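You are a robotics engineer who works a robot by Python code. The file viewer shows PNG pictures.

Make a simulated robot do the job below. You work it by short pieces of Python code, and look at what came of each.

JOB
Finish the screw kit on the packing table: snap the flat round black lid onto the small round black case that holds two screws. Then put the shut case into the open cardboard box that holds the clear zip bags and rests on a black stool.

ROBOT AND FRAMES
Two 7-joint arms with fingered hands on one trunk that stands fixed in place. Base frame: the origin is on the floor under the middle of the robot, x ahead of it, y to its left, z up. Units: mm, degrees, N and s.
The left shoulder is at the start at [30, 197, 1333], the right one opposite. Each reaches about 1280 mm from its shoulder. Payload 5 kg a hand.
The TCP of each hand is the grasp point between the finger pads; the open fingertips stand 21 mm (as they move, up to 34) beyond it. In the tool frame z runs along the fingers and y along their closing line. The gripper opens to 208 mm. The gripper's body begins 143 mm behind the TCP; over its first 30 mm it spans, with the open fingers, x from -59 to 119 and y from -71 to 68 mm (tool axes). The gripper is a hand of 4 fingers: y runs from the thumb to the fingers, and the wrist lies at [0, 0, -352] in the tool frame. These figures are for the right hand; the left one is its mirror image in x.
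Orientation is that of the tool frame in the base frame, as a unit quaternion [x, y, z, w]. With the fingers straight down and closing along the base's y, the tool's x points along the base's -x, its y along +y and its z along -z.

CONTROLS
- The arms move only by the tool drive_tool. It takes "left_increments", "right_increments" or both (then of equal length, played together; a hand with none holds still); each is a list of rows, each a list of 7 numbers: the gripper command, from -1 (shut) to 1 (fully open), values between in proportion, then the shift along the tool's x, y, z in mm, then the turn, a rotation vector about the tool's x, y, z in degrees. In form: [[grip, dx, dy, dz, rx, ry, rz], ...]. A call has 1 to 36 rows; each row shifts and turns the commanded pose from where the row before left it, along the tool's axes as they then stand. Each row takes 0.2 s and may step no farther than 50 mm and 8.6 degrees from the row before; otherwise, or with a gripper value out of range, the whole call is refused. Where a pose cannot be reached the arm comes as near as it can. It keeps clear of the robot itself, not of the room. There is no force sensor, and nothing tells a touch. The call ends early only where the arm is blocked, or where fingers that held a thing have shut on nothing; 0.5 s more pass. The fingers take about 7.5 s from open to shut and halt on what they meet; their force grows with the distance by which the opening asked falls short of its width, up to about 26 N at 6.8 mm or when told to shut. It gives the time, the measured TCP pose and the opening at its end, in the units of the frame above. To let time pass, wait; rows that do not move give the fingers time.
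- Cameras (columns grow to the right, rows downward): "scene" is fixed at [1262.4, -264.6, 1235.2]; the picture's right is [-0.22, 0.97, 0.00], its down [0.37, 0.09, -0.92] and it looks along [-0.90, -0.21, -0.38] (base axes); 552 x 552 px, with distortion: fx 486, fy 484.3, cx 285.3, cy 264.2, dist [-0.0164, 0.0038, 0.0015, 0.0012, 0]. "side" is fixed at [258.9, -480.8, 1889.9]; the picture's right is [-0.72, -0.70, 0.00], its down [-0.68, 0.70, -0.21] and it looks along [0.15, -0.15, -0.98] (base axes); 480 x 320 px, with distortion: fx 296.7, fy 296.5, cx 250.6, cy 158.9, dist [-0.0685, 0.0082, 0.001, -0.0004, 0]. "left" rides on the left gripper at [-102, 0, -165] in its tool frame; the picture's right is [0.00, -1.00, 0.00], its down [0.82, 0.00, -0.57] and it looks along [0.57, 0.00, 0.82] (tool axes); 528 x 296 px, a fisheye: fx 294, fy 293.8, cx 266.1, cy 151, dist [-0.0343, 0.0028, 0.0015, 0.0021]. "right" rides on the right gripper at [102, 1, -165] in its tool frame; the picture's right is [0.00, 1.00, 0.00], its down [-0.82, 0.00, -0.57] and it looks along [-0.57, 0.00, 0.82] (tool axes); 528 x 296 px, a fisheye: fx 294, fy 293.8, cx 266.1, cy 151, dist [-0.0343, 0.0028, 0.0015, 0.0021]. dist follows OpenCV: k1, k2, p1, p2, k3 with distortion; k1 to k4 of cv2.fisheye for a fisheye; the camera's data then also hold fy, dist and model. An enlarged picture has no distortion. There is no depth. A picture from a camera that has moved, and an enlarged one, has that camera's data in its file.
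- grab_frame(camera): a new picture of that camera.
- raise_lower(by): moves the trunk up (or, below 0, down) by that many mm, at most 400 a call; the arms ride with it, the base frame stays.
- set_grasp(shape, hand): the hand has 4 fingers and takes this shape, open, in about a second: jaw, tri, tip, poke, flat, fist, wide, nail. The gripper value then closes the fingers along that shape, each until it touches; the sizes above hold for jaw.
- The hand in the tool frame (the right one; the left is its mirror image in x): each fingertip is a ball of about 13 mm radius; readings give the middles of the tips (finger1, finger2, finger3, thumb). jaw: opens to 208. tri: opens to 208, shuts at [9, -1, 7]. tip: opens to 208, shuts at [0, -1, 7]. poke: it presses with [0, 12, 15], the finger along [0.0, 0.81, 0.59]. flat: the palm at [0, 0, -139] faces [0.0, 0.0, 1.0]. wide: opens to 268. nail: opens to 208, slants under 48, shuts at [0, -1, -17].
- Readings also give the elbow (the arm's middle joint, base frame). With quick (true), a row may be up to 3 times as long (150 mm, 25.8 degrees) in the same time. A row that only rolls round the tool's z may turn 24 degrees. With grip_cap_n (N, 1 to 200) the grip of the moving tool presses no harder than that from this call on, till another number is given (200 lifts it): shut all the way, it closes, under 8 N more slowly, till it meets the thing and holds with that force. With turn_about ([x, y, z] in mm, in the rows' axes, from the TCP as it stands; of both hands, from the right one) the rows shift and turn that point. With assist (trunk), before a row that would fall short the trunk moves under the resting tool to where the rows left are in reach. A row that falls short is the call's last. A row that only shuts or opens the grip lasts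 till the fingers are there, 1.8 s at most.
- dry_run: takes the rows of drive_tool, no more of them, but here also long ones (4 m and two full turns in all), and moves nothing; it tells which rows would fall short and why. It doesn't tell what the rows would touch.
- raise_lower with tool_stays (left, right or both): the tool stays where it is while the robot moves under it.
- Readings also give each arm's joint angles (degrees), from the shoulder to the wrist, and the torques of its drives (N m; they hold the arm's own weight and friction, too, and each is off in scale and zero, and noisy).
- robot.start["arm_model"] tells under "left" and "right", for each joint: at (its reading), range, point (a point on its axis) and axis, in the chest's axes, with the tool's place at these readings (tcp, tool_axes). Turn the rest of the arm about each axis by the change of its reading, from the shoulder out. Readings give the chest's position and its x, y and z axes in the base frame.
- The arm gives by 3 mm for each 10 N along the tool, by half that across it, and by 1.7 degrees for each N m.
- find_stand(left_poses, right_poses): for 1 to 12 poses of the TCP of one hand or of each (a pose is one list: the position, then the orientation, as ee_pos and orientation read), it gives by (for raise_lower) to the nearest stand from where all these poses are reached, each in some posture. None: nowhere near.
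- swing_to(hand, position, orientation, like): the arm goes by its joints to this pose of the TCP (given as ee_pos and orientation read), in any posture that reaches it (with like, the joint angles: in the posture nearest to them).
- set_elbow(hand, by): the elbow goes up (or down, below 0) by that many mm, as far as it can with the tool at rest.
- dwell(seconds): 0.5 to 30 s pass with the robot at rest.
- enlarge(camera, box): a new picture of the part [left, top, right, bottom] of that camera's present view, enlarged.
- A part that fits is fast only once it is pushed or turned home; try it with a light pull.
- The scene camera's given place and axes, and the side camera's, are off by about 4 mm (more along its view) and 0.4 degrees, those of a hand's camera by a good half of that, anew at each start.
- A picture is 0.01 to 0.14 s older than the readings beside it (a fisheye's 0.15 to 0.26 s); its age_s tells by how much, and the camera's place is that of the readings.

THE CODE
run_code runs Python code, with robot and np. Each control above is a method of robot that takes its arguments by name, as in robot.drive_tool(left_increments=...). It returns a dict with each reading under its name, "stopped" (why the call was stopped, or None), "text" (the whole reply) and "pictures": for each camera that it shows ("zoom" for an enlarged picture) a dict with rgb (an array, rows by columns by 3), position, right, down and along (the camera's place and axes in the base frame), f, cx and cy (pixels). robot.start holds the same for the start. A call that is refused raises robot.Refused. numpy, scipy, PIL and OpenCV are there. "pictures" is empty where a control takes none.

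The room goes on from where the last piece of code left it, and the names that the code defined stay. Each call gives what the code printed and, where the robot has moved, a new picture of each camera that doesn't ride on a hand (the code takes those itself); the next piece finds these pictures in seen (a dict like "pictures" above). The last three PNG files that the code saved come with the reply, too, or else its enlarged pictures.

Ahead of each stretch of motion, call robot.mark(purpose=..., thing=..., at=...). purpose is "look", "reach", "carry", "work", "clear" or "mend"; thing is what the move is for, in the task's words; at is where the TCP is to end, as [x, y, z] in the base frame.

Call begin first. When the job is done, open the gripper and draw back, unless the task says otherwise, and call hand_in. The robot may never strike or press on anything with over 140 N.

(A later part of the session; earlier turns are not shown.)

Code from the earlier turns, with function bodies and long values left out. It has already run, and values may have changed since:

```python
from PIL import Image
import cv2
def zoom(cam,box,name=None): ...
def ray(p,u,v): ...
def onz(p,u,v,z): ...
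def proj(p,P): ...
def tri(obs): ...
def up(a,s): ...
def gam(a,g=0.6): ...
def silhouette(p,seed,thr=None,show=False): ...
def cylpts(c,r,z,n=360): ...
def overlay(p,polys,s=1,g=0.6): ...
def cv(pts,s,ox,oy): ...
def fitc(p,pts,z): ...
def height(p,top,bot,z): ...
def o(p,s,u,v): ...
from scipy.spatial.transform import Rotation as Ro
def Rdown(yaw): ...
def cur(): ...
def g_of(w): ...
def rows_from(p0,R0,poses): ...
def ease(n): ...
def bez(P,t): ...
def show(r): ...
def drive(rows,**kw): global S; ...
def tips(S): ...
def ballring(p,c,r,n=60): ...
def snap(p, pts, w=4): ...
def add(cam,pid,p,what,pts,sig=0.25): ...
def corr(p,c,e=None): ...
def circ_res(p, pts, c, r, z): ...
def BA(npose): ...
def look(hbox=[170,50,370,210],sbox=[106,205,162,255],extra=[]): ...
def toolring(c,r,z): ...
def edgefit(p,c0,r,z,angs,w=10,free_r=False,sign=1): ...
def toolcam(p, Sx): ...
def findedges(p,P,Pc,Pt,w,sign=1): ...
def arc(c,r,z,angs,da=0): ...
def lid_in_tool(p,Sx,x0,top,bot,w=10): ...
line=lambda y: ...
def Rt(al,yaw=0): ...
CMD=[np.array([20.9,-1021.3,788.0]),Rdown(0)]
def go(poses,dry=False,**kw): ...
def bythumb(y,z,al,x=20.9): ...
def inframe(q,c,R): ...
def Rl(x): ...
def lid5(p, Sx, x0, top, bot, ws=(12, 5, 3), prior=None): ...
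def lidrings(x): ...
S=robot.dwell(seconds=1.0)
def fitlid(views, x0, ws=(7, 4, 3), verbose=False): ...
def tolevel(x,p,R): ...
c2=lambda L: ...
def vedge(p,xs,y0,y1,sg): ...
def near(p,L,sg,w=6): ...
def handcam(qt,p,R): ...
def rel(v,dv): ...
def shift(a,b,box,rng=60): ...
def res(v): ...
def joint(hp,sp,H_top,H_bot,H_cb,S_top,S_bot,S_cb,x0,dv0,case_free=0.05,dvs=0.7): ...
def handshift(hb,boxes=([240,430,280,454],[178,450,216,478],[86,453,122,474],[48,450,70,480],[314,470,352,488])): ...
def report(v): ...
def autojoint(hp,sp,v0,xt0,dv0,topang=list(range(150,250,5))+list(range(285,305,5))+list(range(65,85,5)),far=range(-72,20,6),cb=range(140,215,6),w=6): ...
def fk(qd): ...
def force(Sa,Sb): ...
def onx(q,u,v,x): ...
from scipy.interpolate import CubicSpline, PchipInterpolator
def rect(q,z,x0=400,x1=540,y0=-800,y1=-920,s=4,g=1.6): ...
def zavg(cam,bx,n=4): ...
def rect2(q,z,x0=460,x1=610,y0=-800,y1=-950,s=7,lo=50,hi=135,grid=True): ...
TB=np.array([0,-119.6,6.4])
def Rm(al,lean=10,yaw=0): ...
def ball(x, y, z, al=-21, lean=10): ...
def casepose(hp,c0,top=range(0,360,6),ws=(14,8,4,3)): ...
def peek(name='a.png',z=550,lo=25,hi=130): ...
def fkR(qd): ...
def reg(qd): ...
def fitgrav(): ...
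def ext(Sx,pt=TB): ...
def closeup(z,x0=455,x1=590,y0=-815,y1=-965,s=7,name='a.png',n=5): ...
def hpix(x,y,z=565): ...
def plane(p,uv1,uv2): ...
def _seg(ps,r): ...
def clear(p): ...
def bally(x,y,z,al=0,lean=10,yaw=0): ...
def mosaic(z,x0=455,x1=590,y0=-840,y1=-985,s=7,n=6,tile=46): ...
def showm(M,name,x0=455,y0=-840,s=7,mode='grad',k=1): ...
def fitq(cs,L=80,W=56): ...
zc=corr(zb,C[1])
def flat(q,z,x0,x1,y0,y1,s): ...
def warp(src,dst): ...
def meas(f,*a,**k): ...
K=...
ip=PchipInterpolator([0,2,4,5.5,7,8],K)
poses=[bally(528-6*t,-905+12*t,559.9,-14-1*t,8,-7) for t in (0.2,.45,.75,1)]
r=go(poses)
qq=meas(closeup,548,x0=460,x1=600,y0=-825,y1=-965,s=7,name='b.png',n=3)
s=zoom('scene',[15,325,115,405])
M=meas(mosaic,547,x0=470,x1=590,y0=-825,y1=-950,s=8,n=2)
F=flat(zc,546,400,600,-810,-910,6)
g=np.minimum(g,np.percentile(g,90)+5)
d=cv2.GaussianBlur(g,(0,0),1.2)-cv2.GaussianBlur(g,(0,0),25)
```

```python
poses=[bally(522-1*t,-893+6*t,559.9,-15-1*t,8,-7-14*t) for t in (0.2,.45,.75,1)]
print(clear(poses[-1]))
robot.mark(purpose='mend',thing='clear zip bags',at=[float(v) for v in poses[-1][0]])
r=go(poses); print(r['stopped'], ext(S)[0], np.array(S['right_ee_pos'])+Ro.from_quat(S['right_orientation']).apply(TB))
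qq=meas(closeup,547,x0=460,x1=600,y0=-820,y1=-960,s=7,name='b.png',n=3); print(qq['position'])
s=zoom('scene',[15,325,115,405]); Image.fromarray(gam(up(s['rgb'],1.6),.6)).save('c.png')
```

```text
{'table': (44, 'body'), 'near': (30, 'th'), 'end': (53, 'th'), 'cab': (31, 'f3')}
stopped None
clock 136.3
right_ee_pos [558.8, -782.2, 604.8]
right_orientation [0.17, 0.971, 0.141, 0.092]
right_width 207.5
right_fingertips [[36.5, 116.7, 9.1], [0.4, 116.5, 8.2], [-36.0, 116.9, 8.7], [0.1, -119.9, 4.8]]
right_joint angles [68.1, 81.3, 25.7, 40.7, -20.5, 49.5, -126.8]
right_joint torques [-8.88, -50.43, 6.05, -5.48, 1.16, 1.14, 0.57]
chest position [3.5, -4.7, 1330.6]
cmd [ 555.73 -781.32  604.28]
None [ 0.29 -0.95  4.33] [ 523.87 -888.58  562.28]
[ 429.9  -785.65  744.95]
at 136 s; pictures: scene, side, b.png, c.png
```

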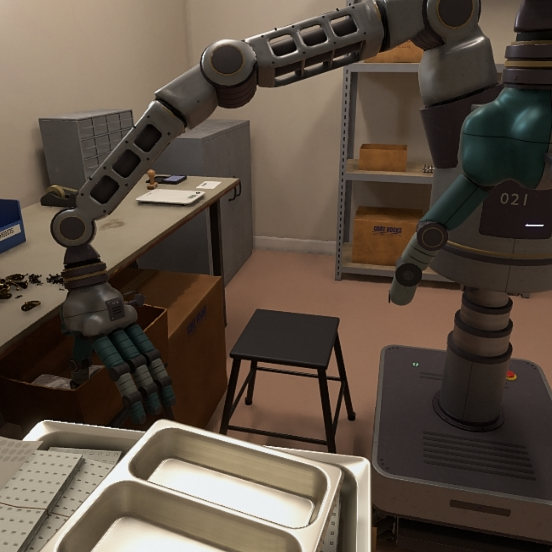

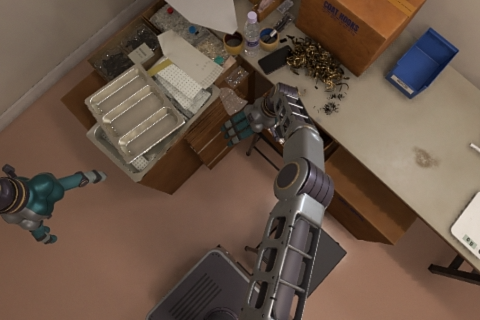

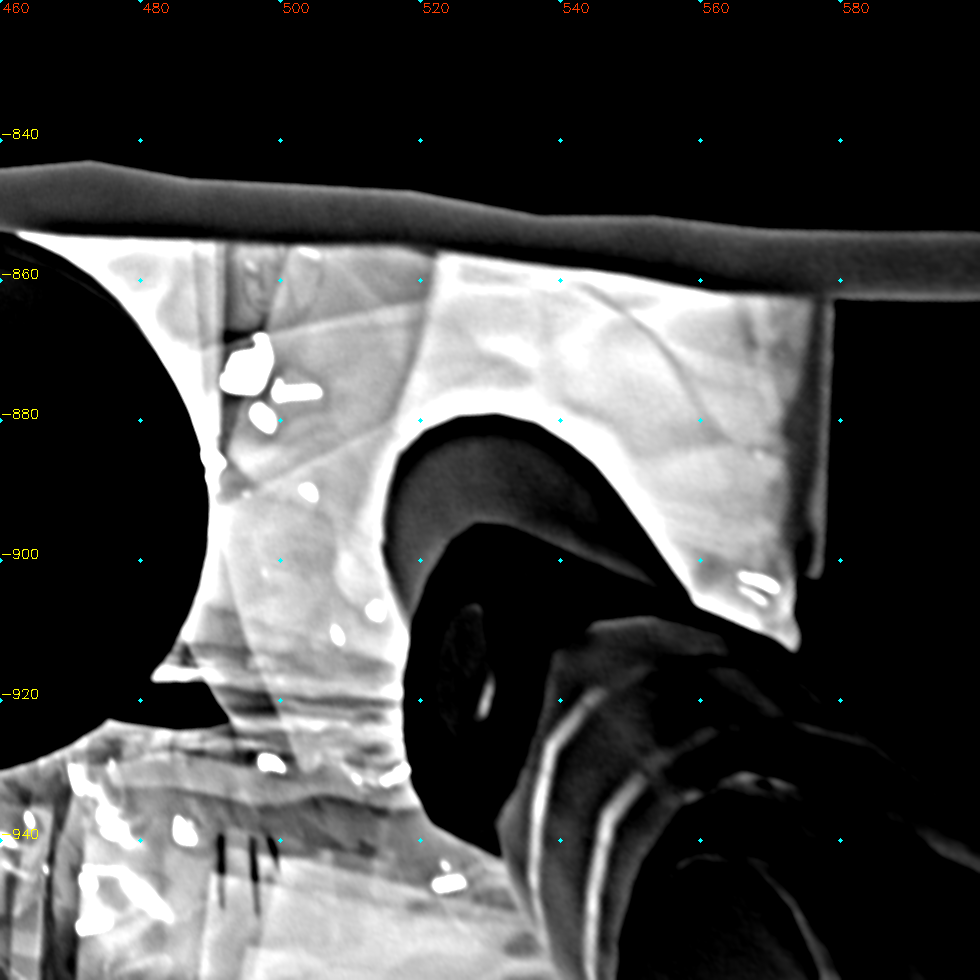

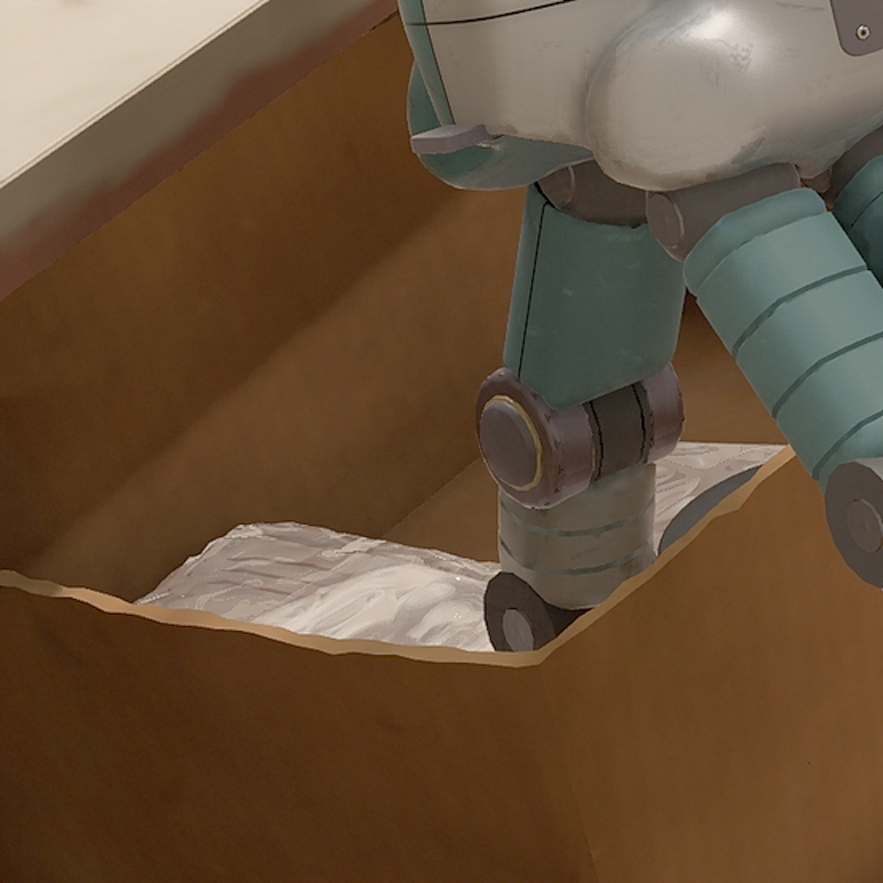

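```python
K=np.array([[521,-887,559.9,-16,8,-21],[521,-887,570,-16,8,-21],[528,-895,600,-12,8,-11],[538,-910,632,-7,8,0]],float)
ip=PchipInterpolator([0,1.5,3.5,6],K); poses=[bally(*ip(t)) for t in range(1,7)]
print([min(v[0] for v in clear(p).values()) for p in poses])
robot.mark(purpose='clear',thing='clear zip bags',at=[float(v) for v in poses[-1][0]])
r=go(poses)
_=meas(peek,z=548)
qq=meas(closeup,547,x0=460,x1=600,y0=-820,y1=-960,s=7,name='b.png',n=1); print(qq['position'])
M=meas(mosaic,547,x0=470,x1=595,y0=-820,y1=-950,s=8,n=2); showm(M,'b.png',x0=470,y0=-820,s=8,mode='int')
```

```text
[31, 34, 39, 44, 40, 36]
stopped None
clock 138.2
right_ee_pos [537.9, -791.2, 651.0]
right_orientation [-0.004, 0.996, 0.061, 0.072]
right_width 208.0
right_fingertips [[36.5, 116.7, 9.1], [0.4, 116.5, 8.2], [-36.0, 116.9, 8.7], [0.4, -119.8, 6.3]]
right_joint angles [67.9, 70.5, 22.9, 58.2, -31.8, 40.7, -132.7]
right_joint torques [-10.15, -53.46, 9.15, -7.04, 0.48, 0.02, 0.5]
chest position [5.5, -4.8, 1331.2]
cmd [ 535.09 -792.07  652.72]
[ 416.04 -810.48  796.08]
at 138 s; pictures: scene, side, a.png, c.png, b.png
```

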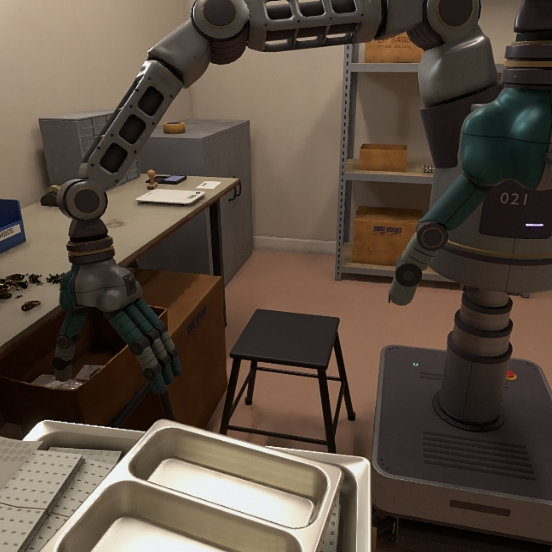

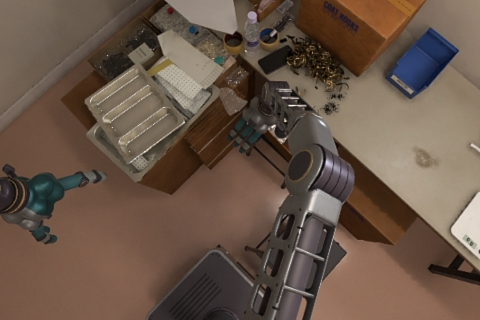

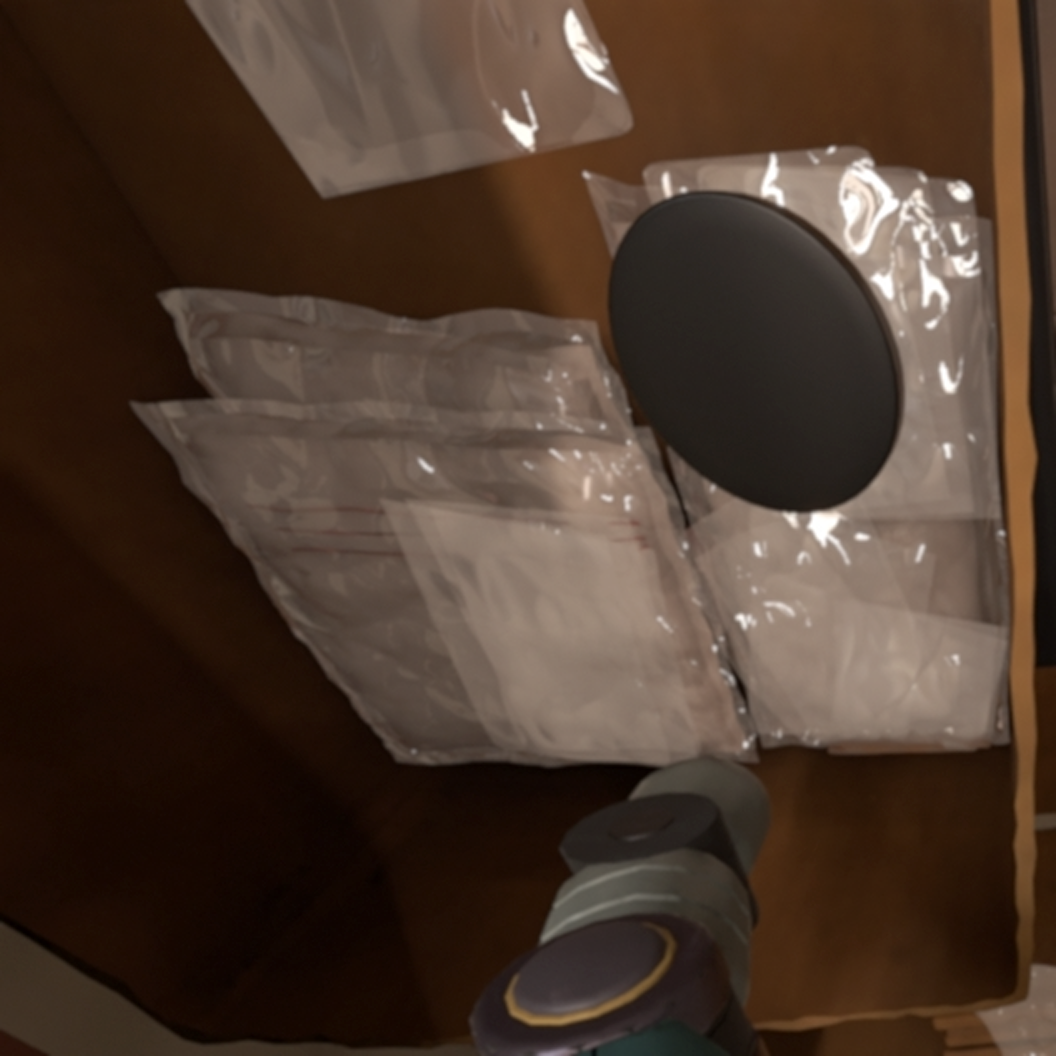

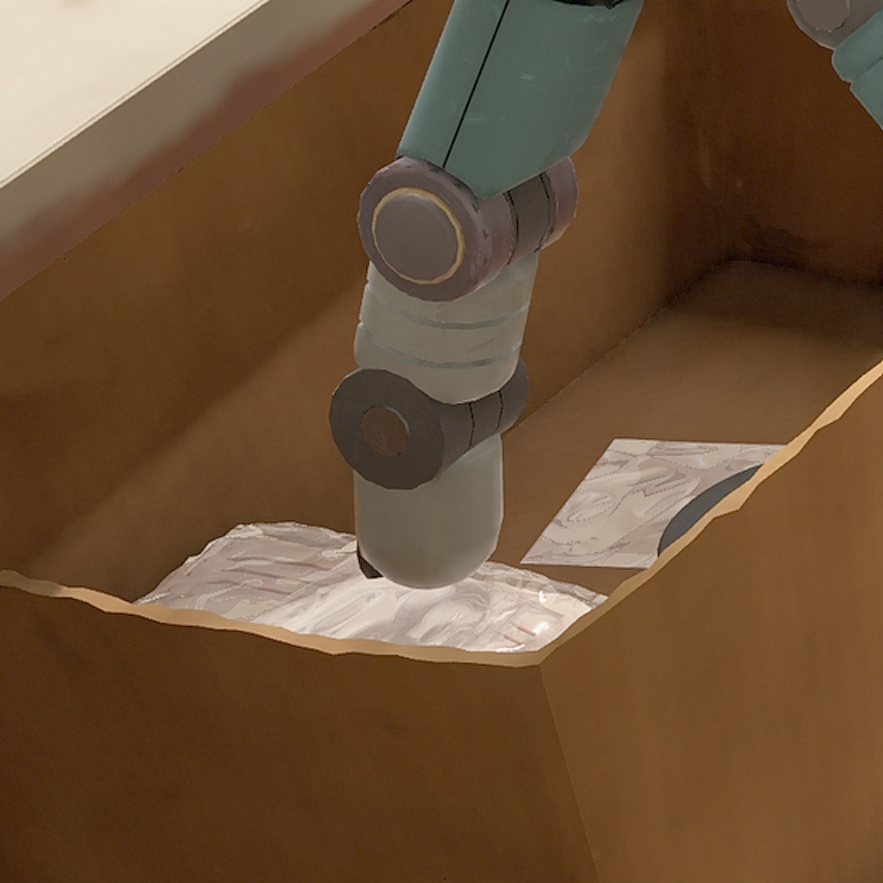

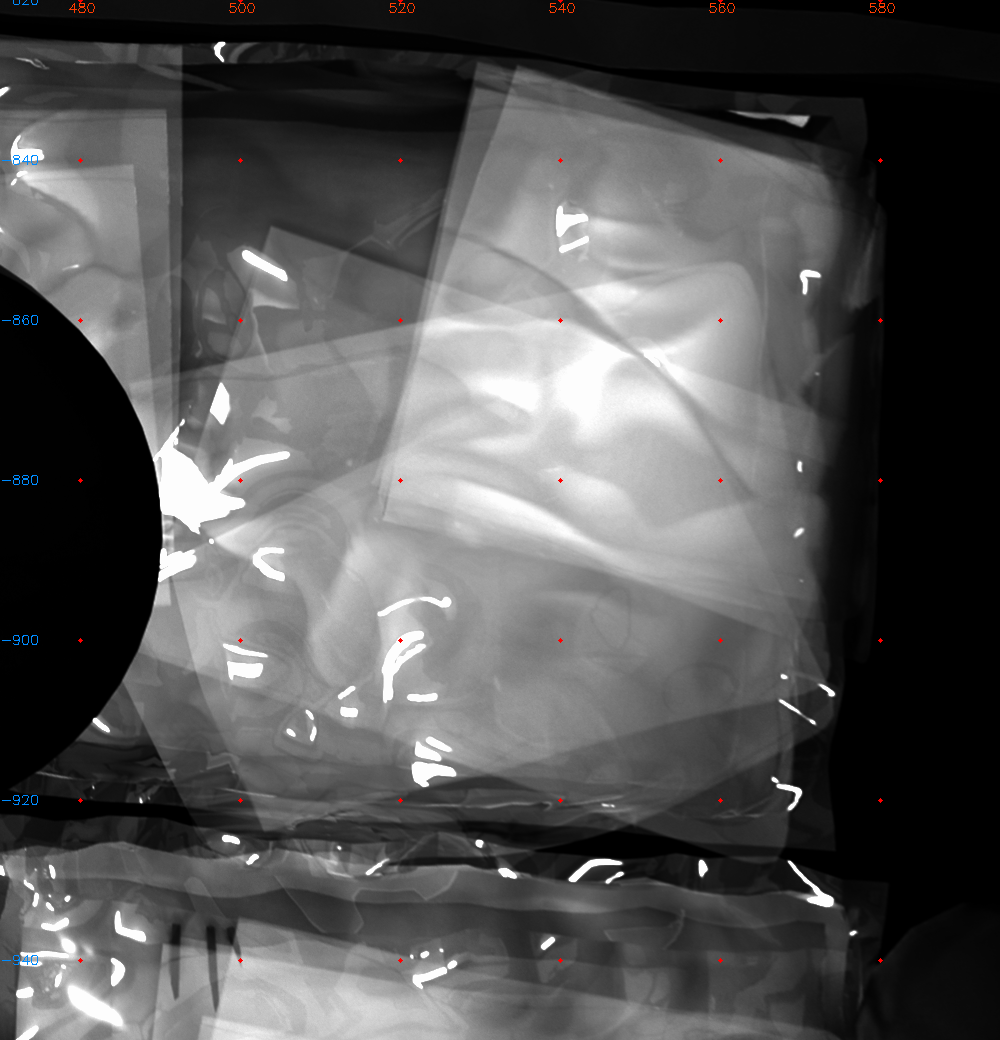

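```python
K=np.array([[538,-910,632,-7,8,0],[536,-900,675,-6,8,0],[528,-865,735,-4,7,0],[512,-800,800,-1,6,0],[505,-765,830,0,5,0]],float)
ip=PchipInterpolator([0,2,4,6.2,8],K); poses=[bally(*ip(t)) for t in range(1,9)]
print([min(v[0] for v in clear(p).values()) for p in poses])
robot.mark(purpose='clear',thing='shut case in the cardboard box',at=[float(v) for v in poses[-1][0]])
r=go(poses)
w=robot.grab_frame(camera='right')['pictures']['right']; q=handcam(toolcam(w,S),CMD[0],CMD[1]); u,v=proj(q,[449,-880,562]); print(u,v)
if 30<u<498 and 30<v<266: Image.fromarray(gam(up(zavg('right',[int(u-30),int(v-30),int(u+30),int(v+30)],3)['rgb'],1.6),.6)).save('a.png')
Image.fromarray(gam(up(zoom('side',[240,85,340,165])['rgb'],2),.7)).save('b.png')
Image.fromarray(gam(up(zoom('scene',[0,200,260,460])['rgb'],1.8),.6)).save('c.png')
```

```text
[36, 37, 47, 67, 93, 108, 114, 120]
stopped None
clock 140.2
right_ee_pos [504.0, -644.7, 834.0]
right_orientation [-0.001, 0.999, -0.003, 0.047]
right_width 208.0
right_fingertips [[36.5, 116.7, 9.1], [0.4, 116.5, 8.2], [-36.0, 116.9, 8.7], [0.4, -119.8, 6.3]]
right_joint angles [52.6, 39.6, 7.7, 103.3, -39.5, 22.9, -103.8]
right_joint torques [-9.67, -45.06, 6.15, -4.79, -0.38, -0.59, 0.54]
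chest position [5.0, -3.3, 1332.5]
cmd [ 504.44 -645.4   836.38]
115.58694812428271 2.8335827666143416
at 140 s; pictures: scene, side, b.png, c.png
```

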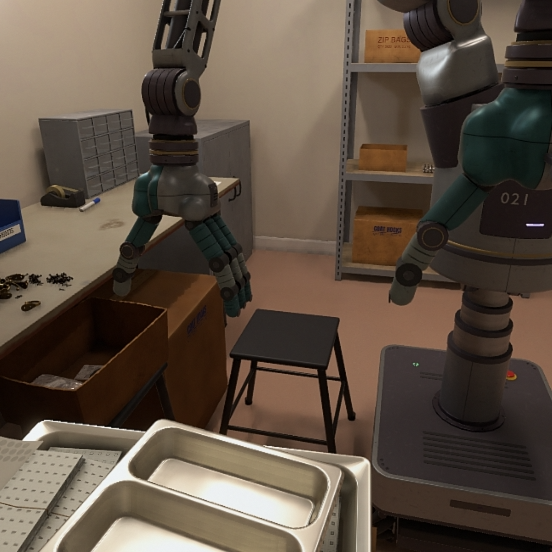

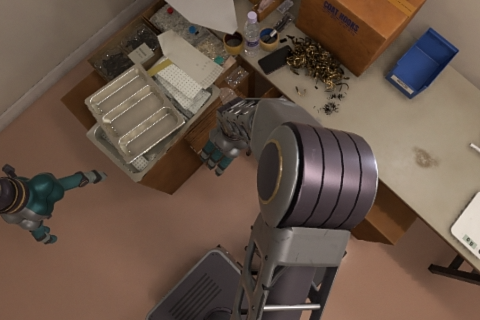

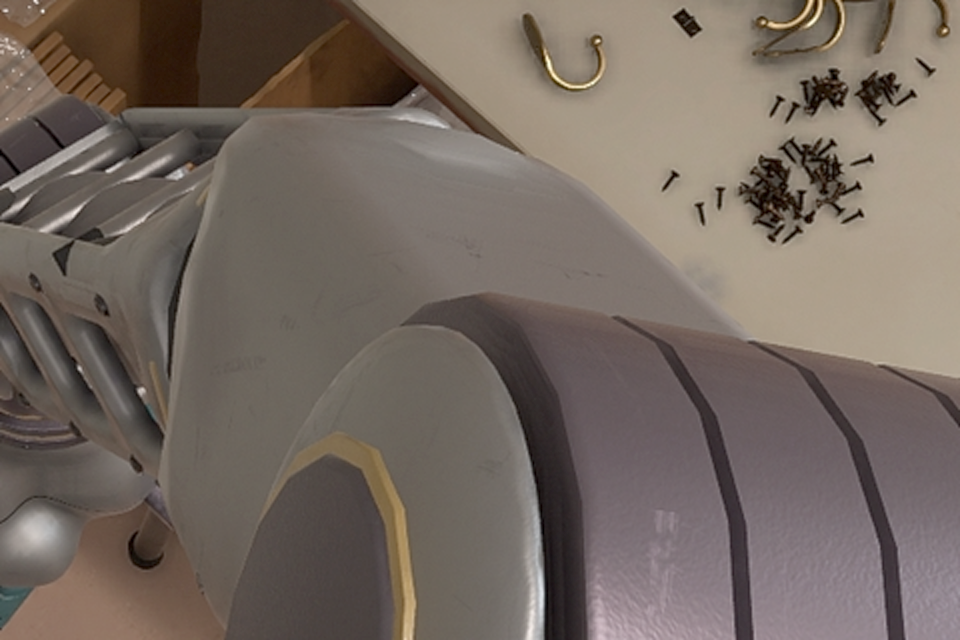

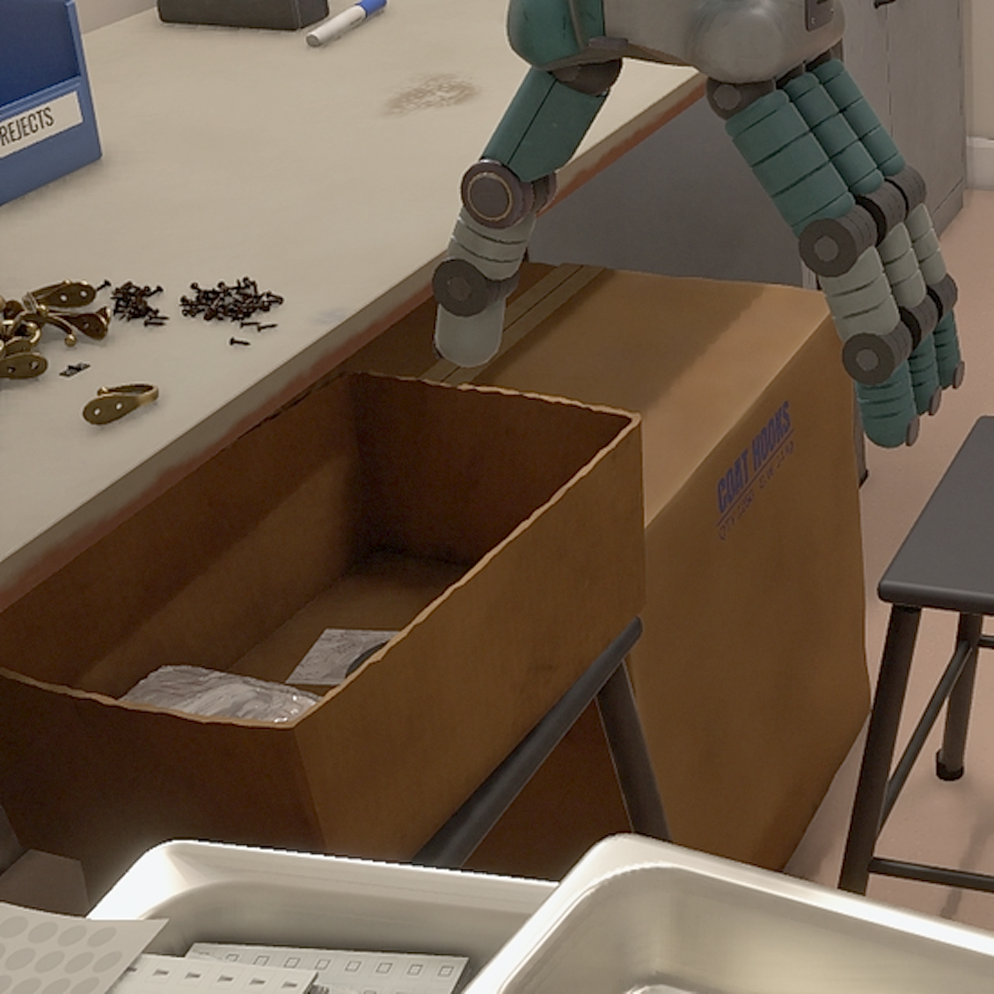

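Request:
hand_in()

```text
Handed in.
```

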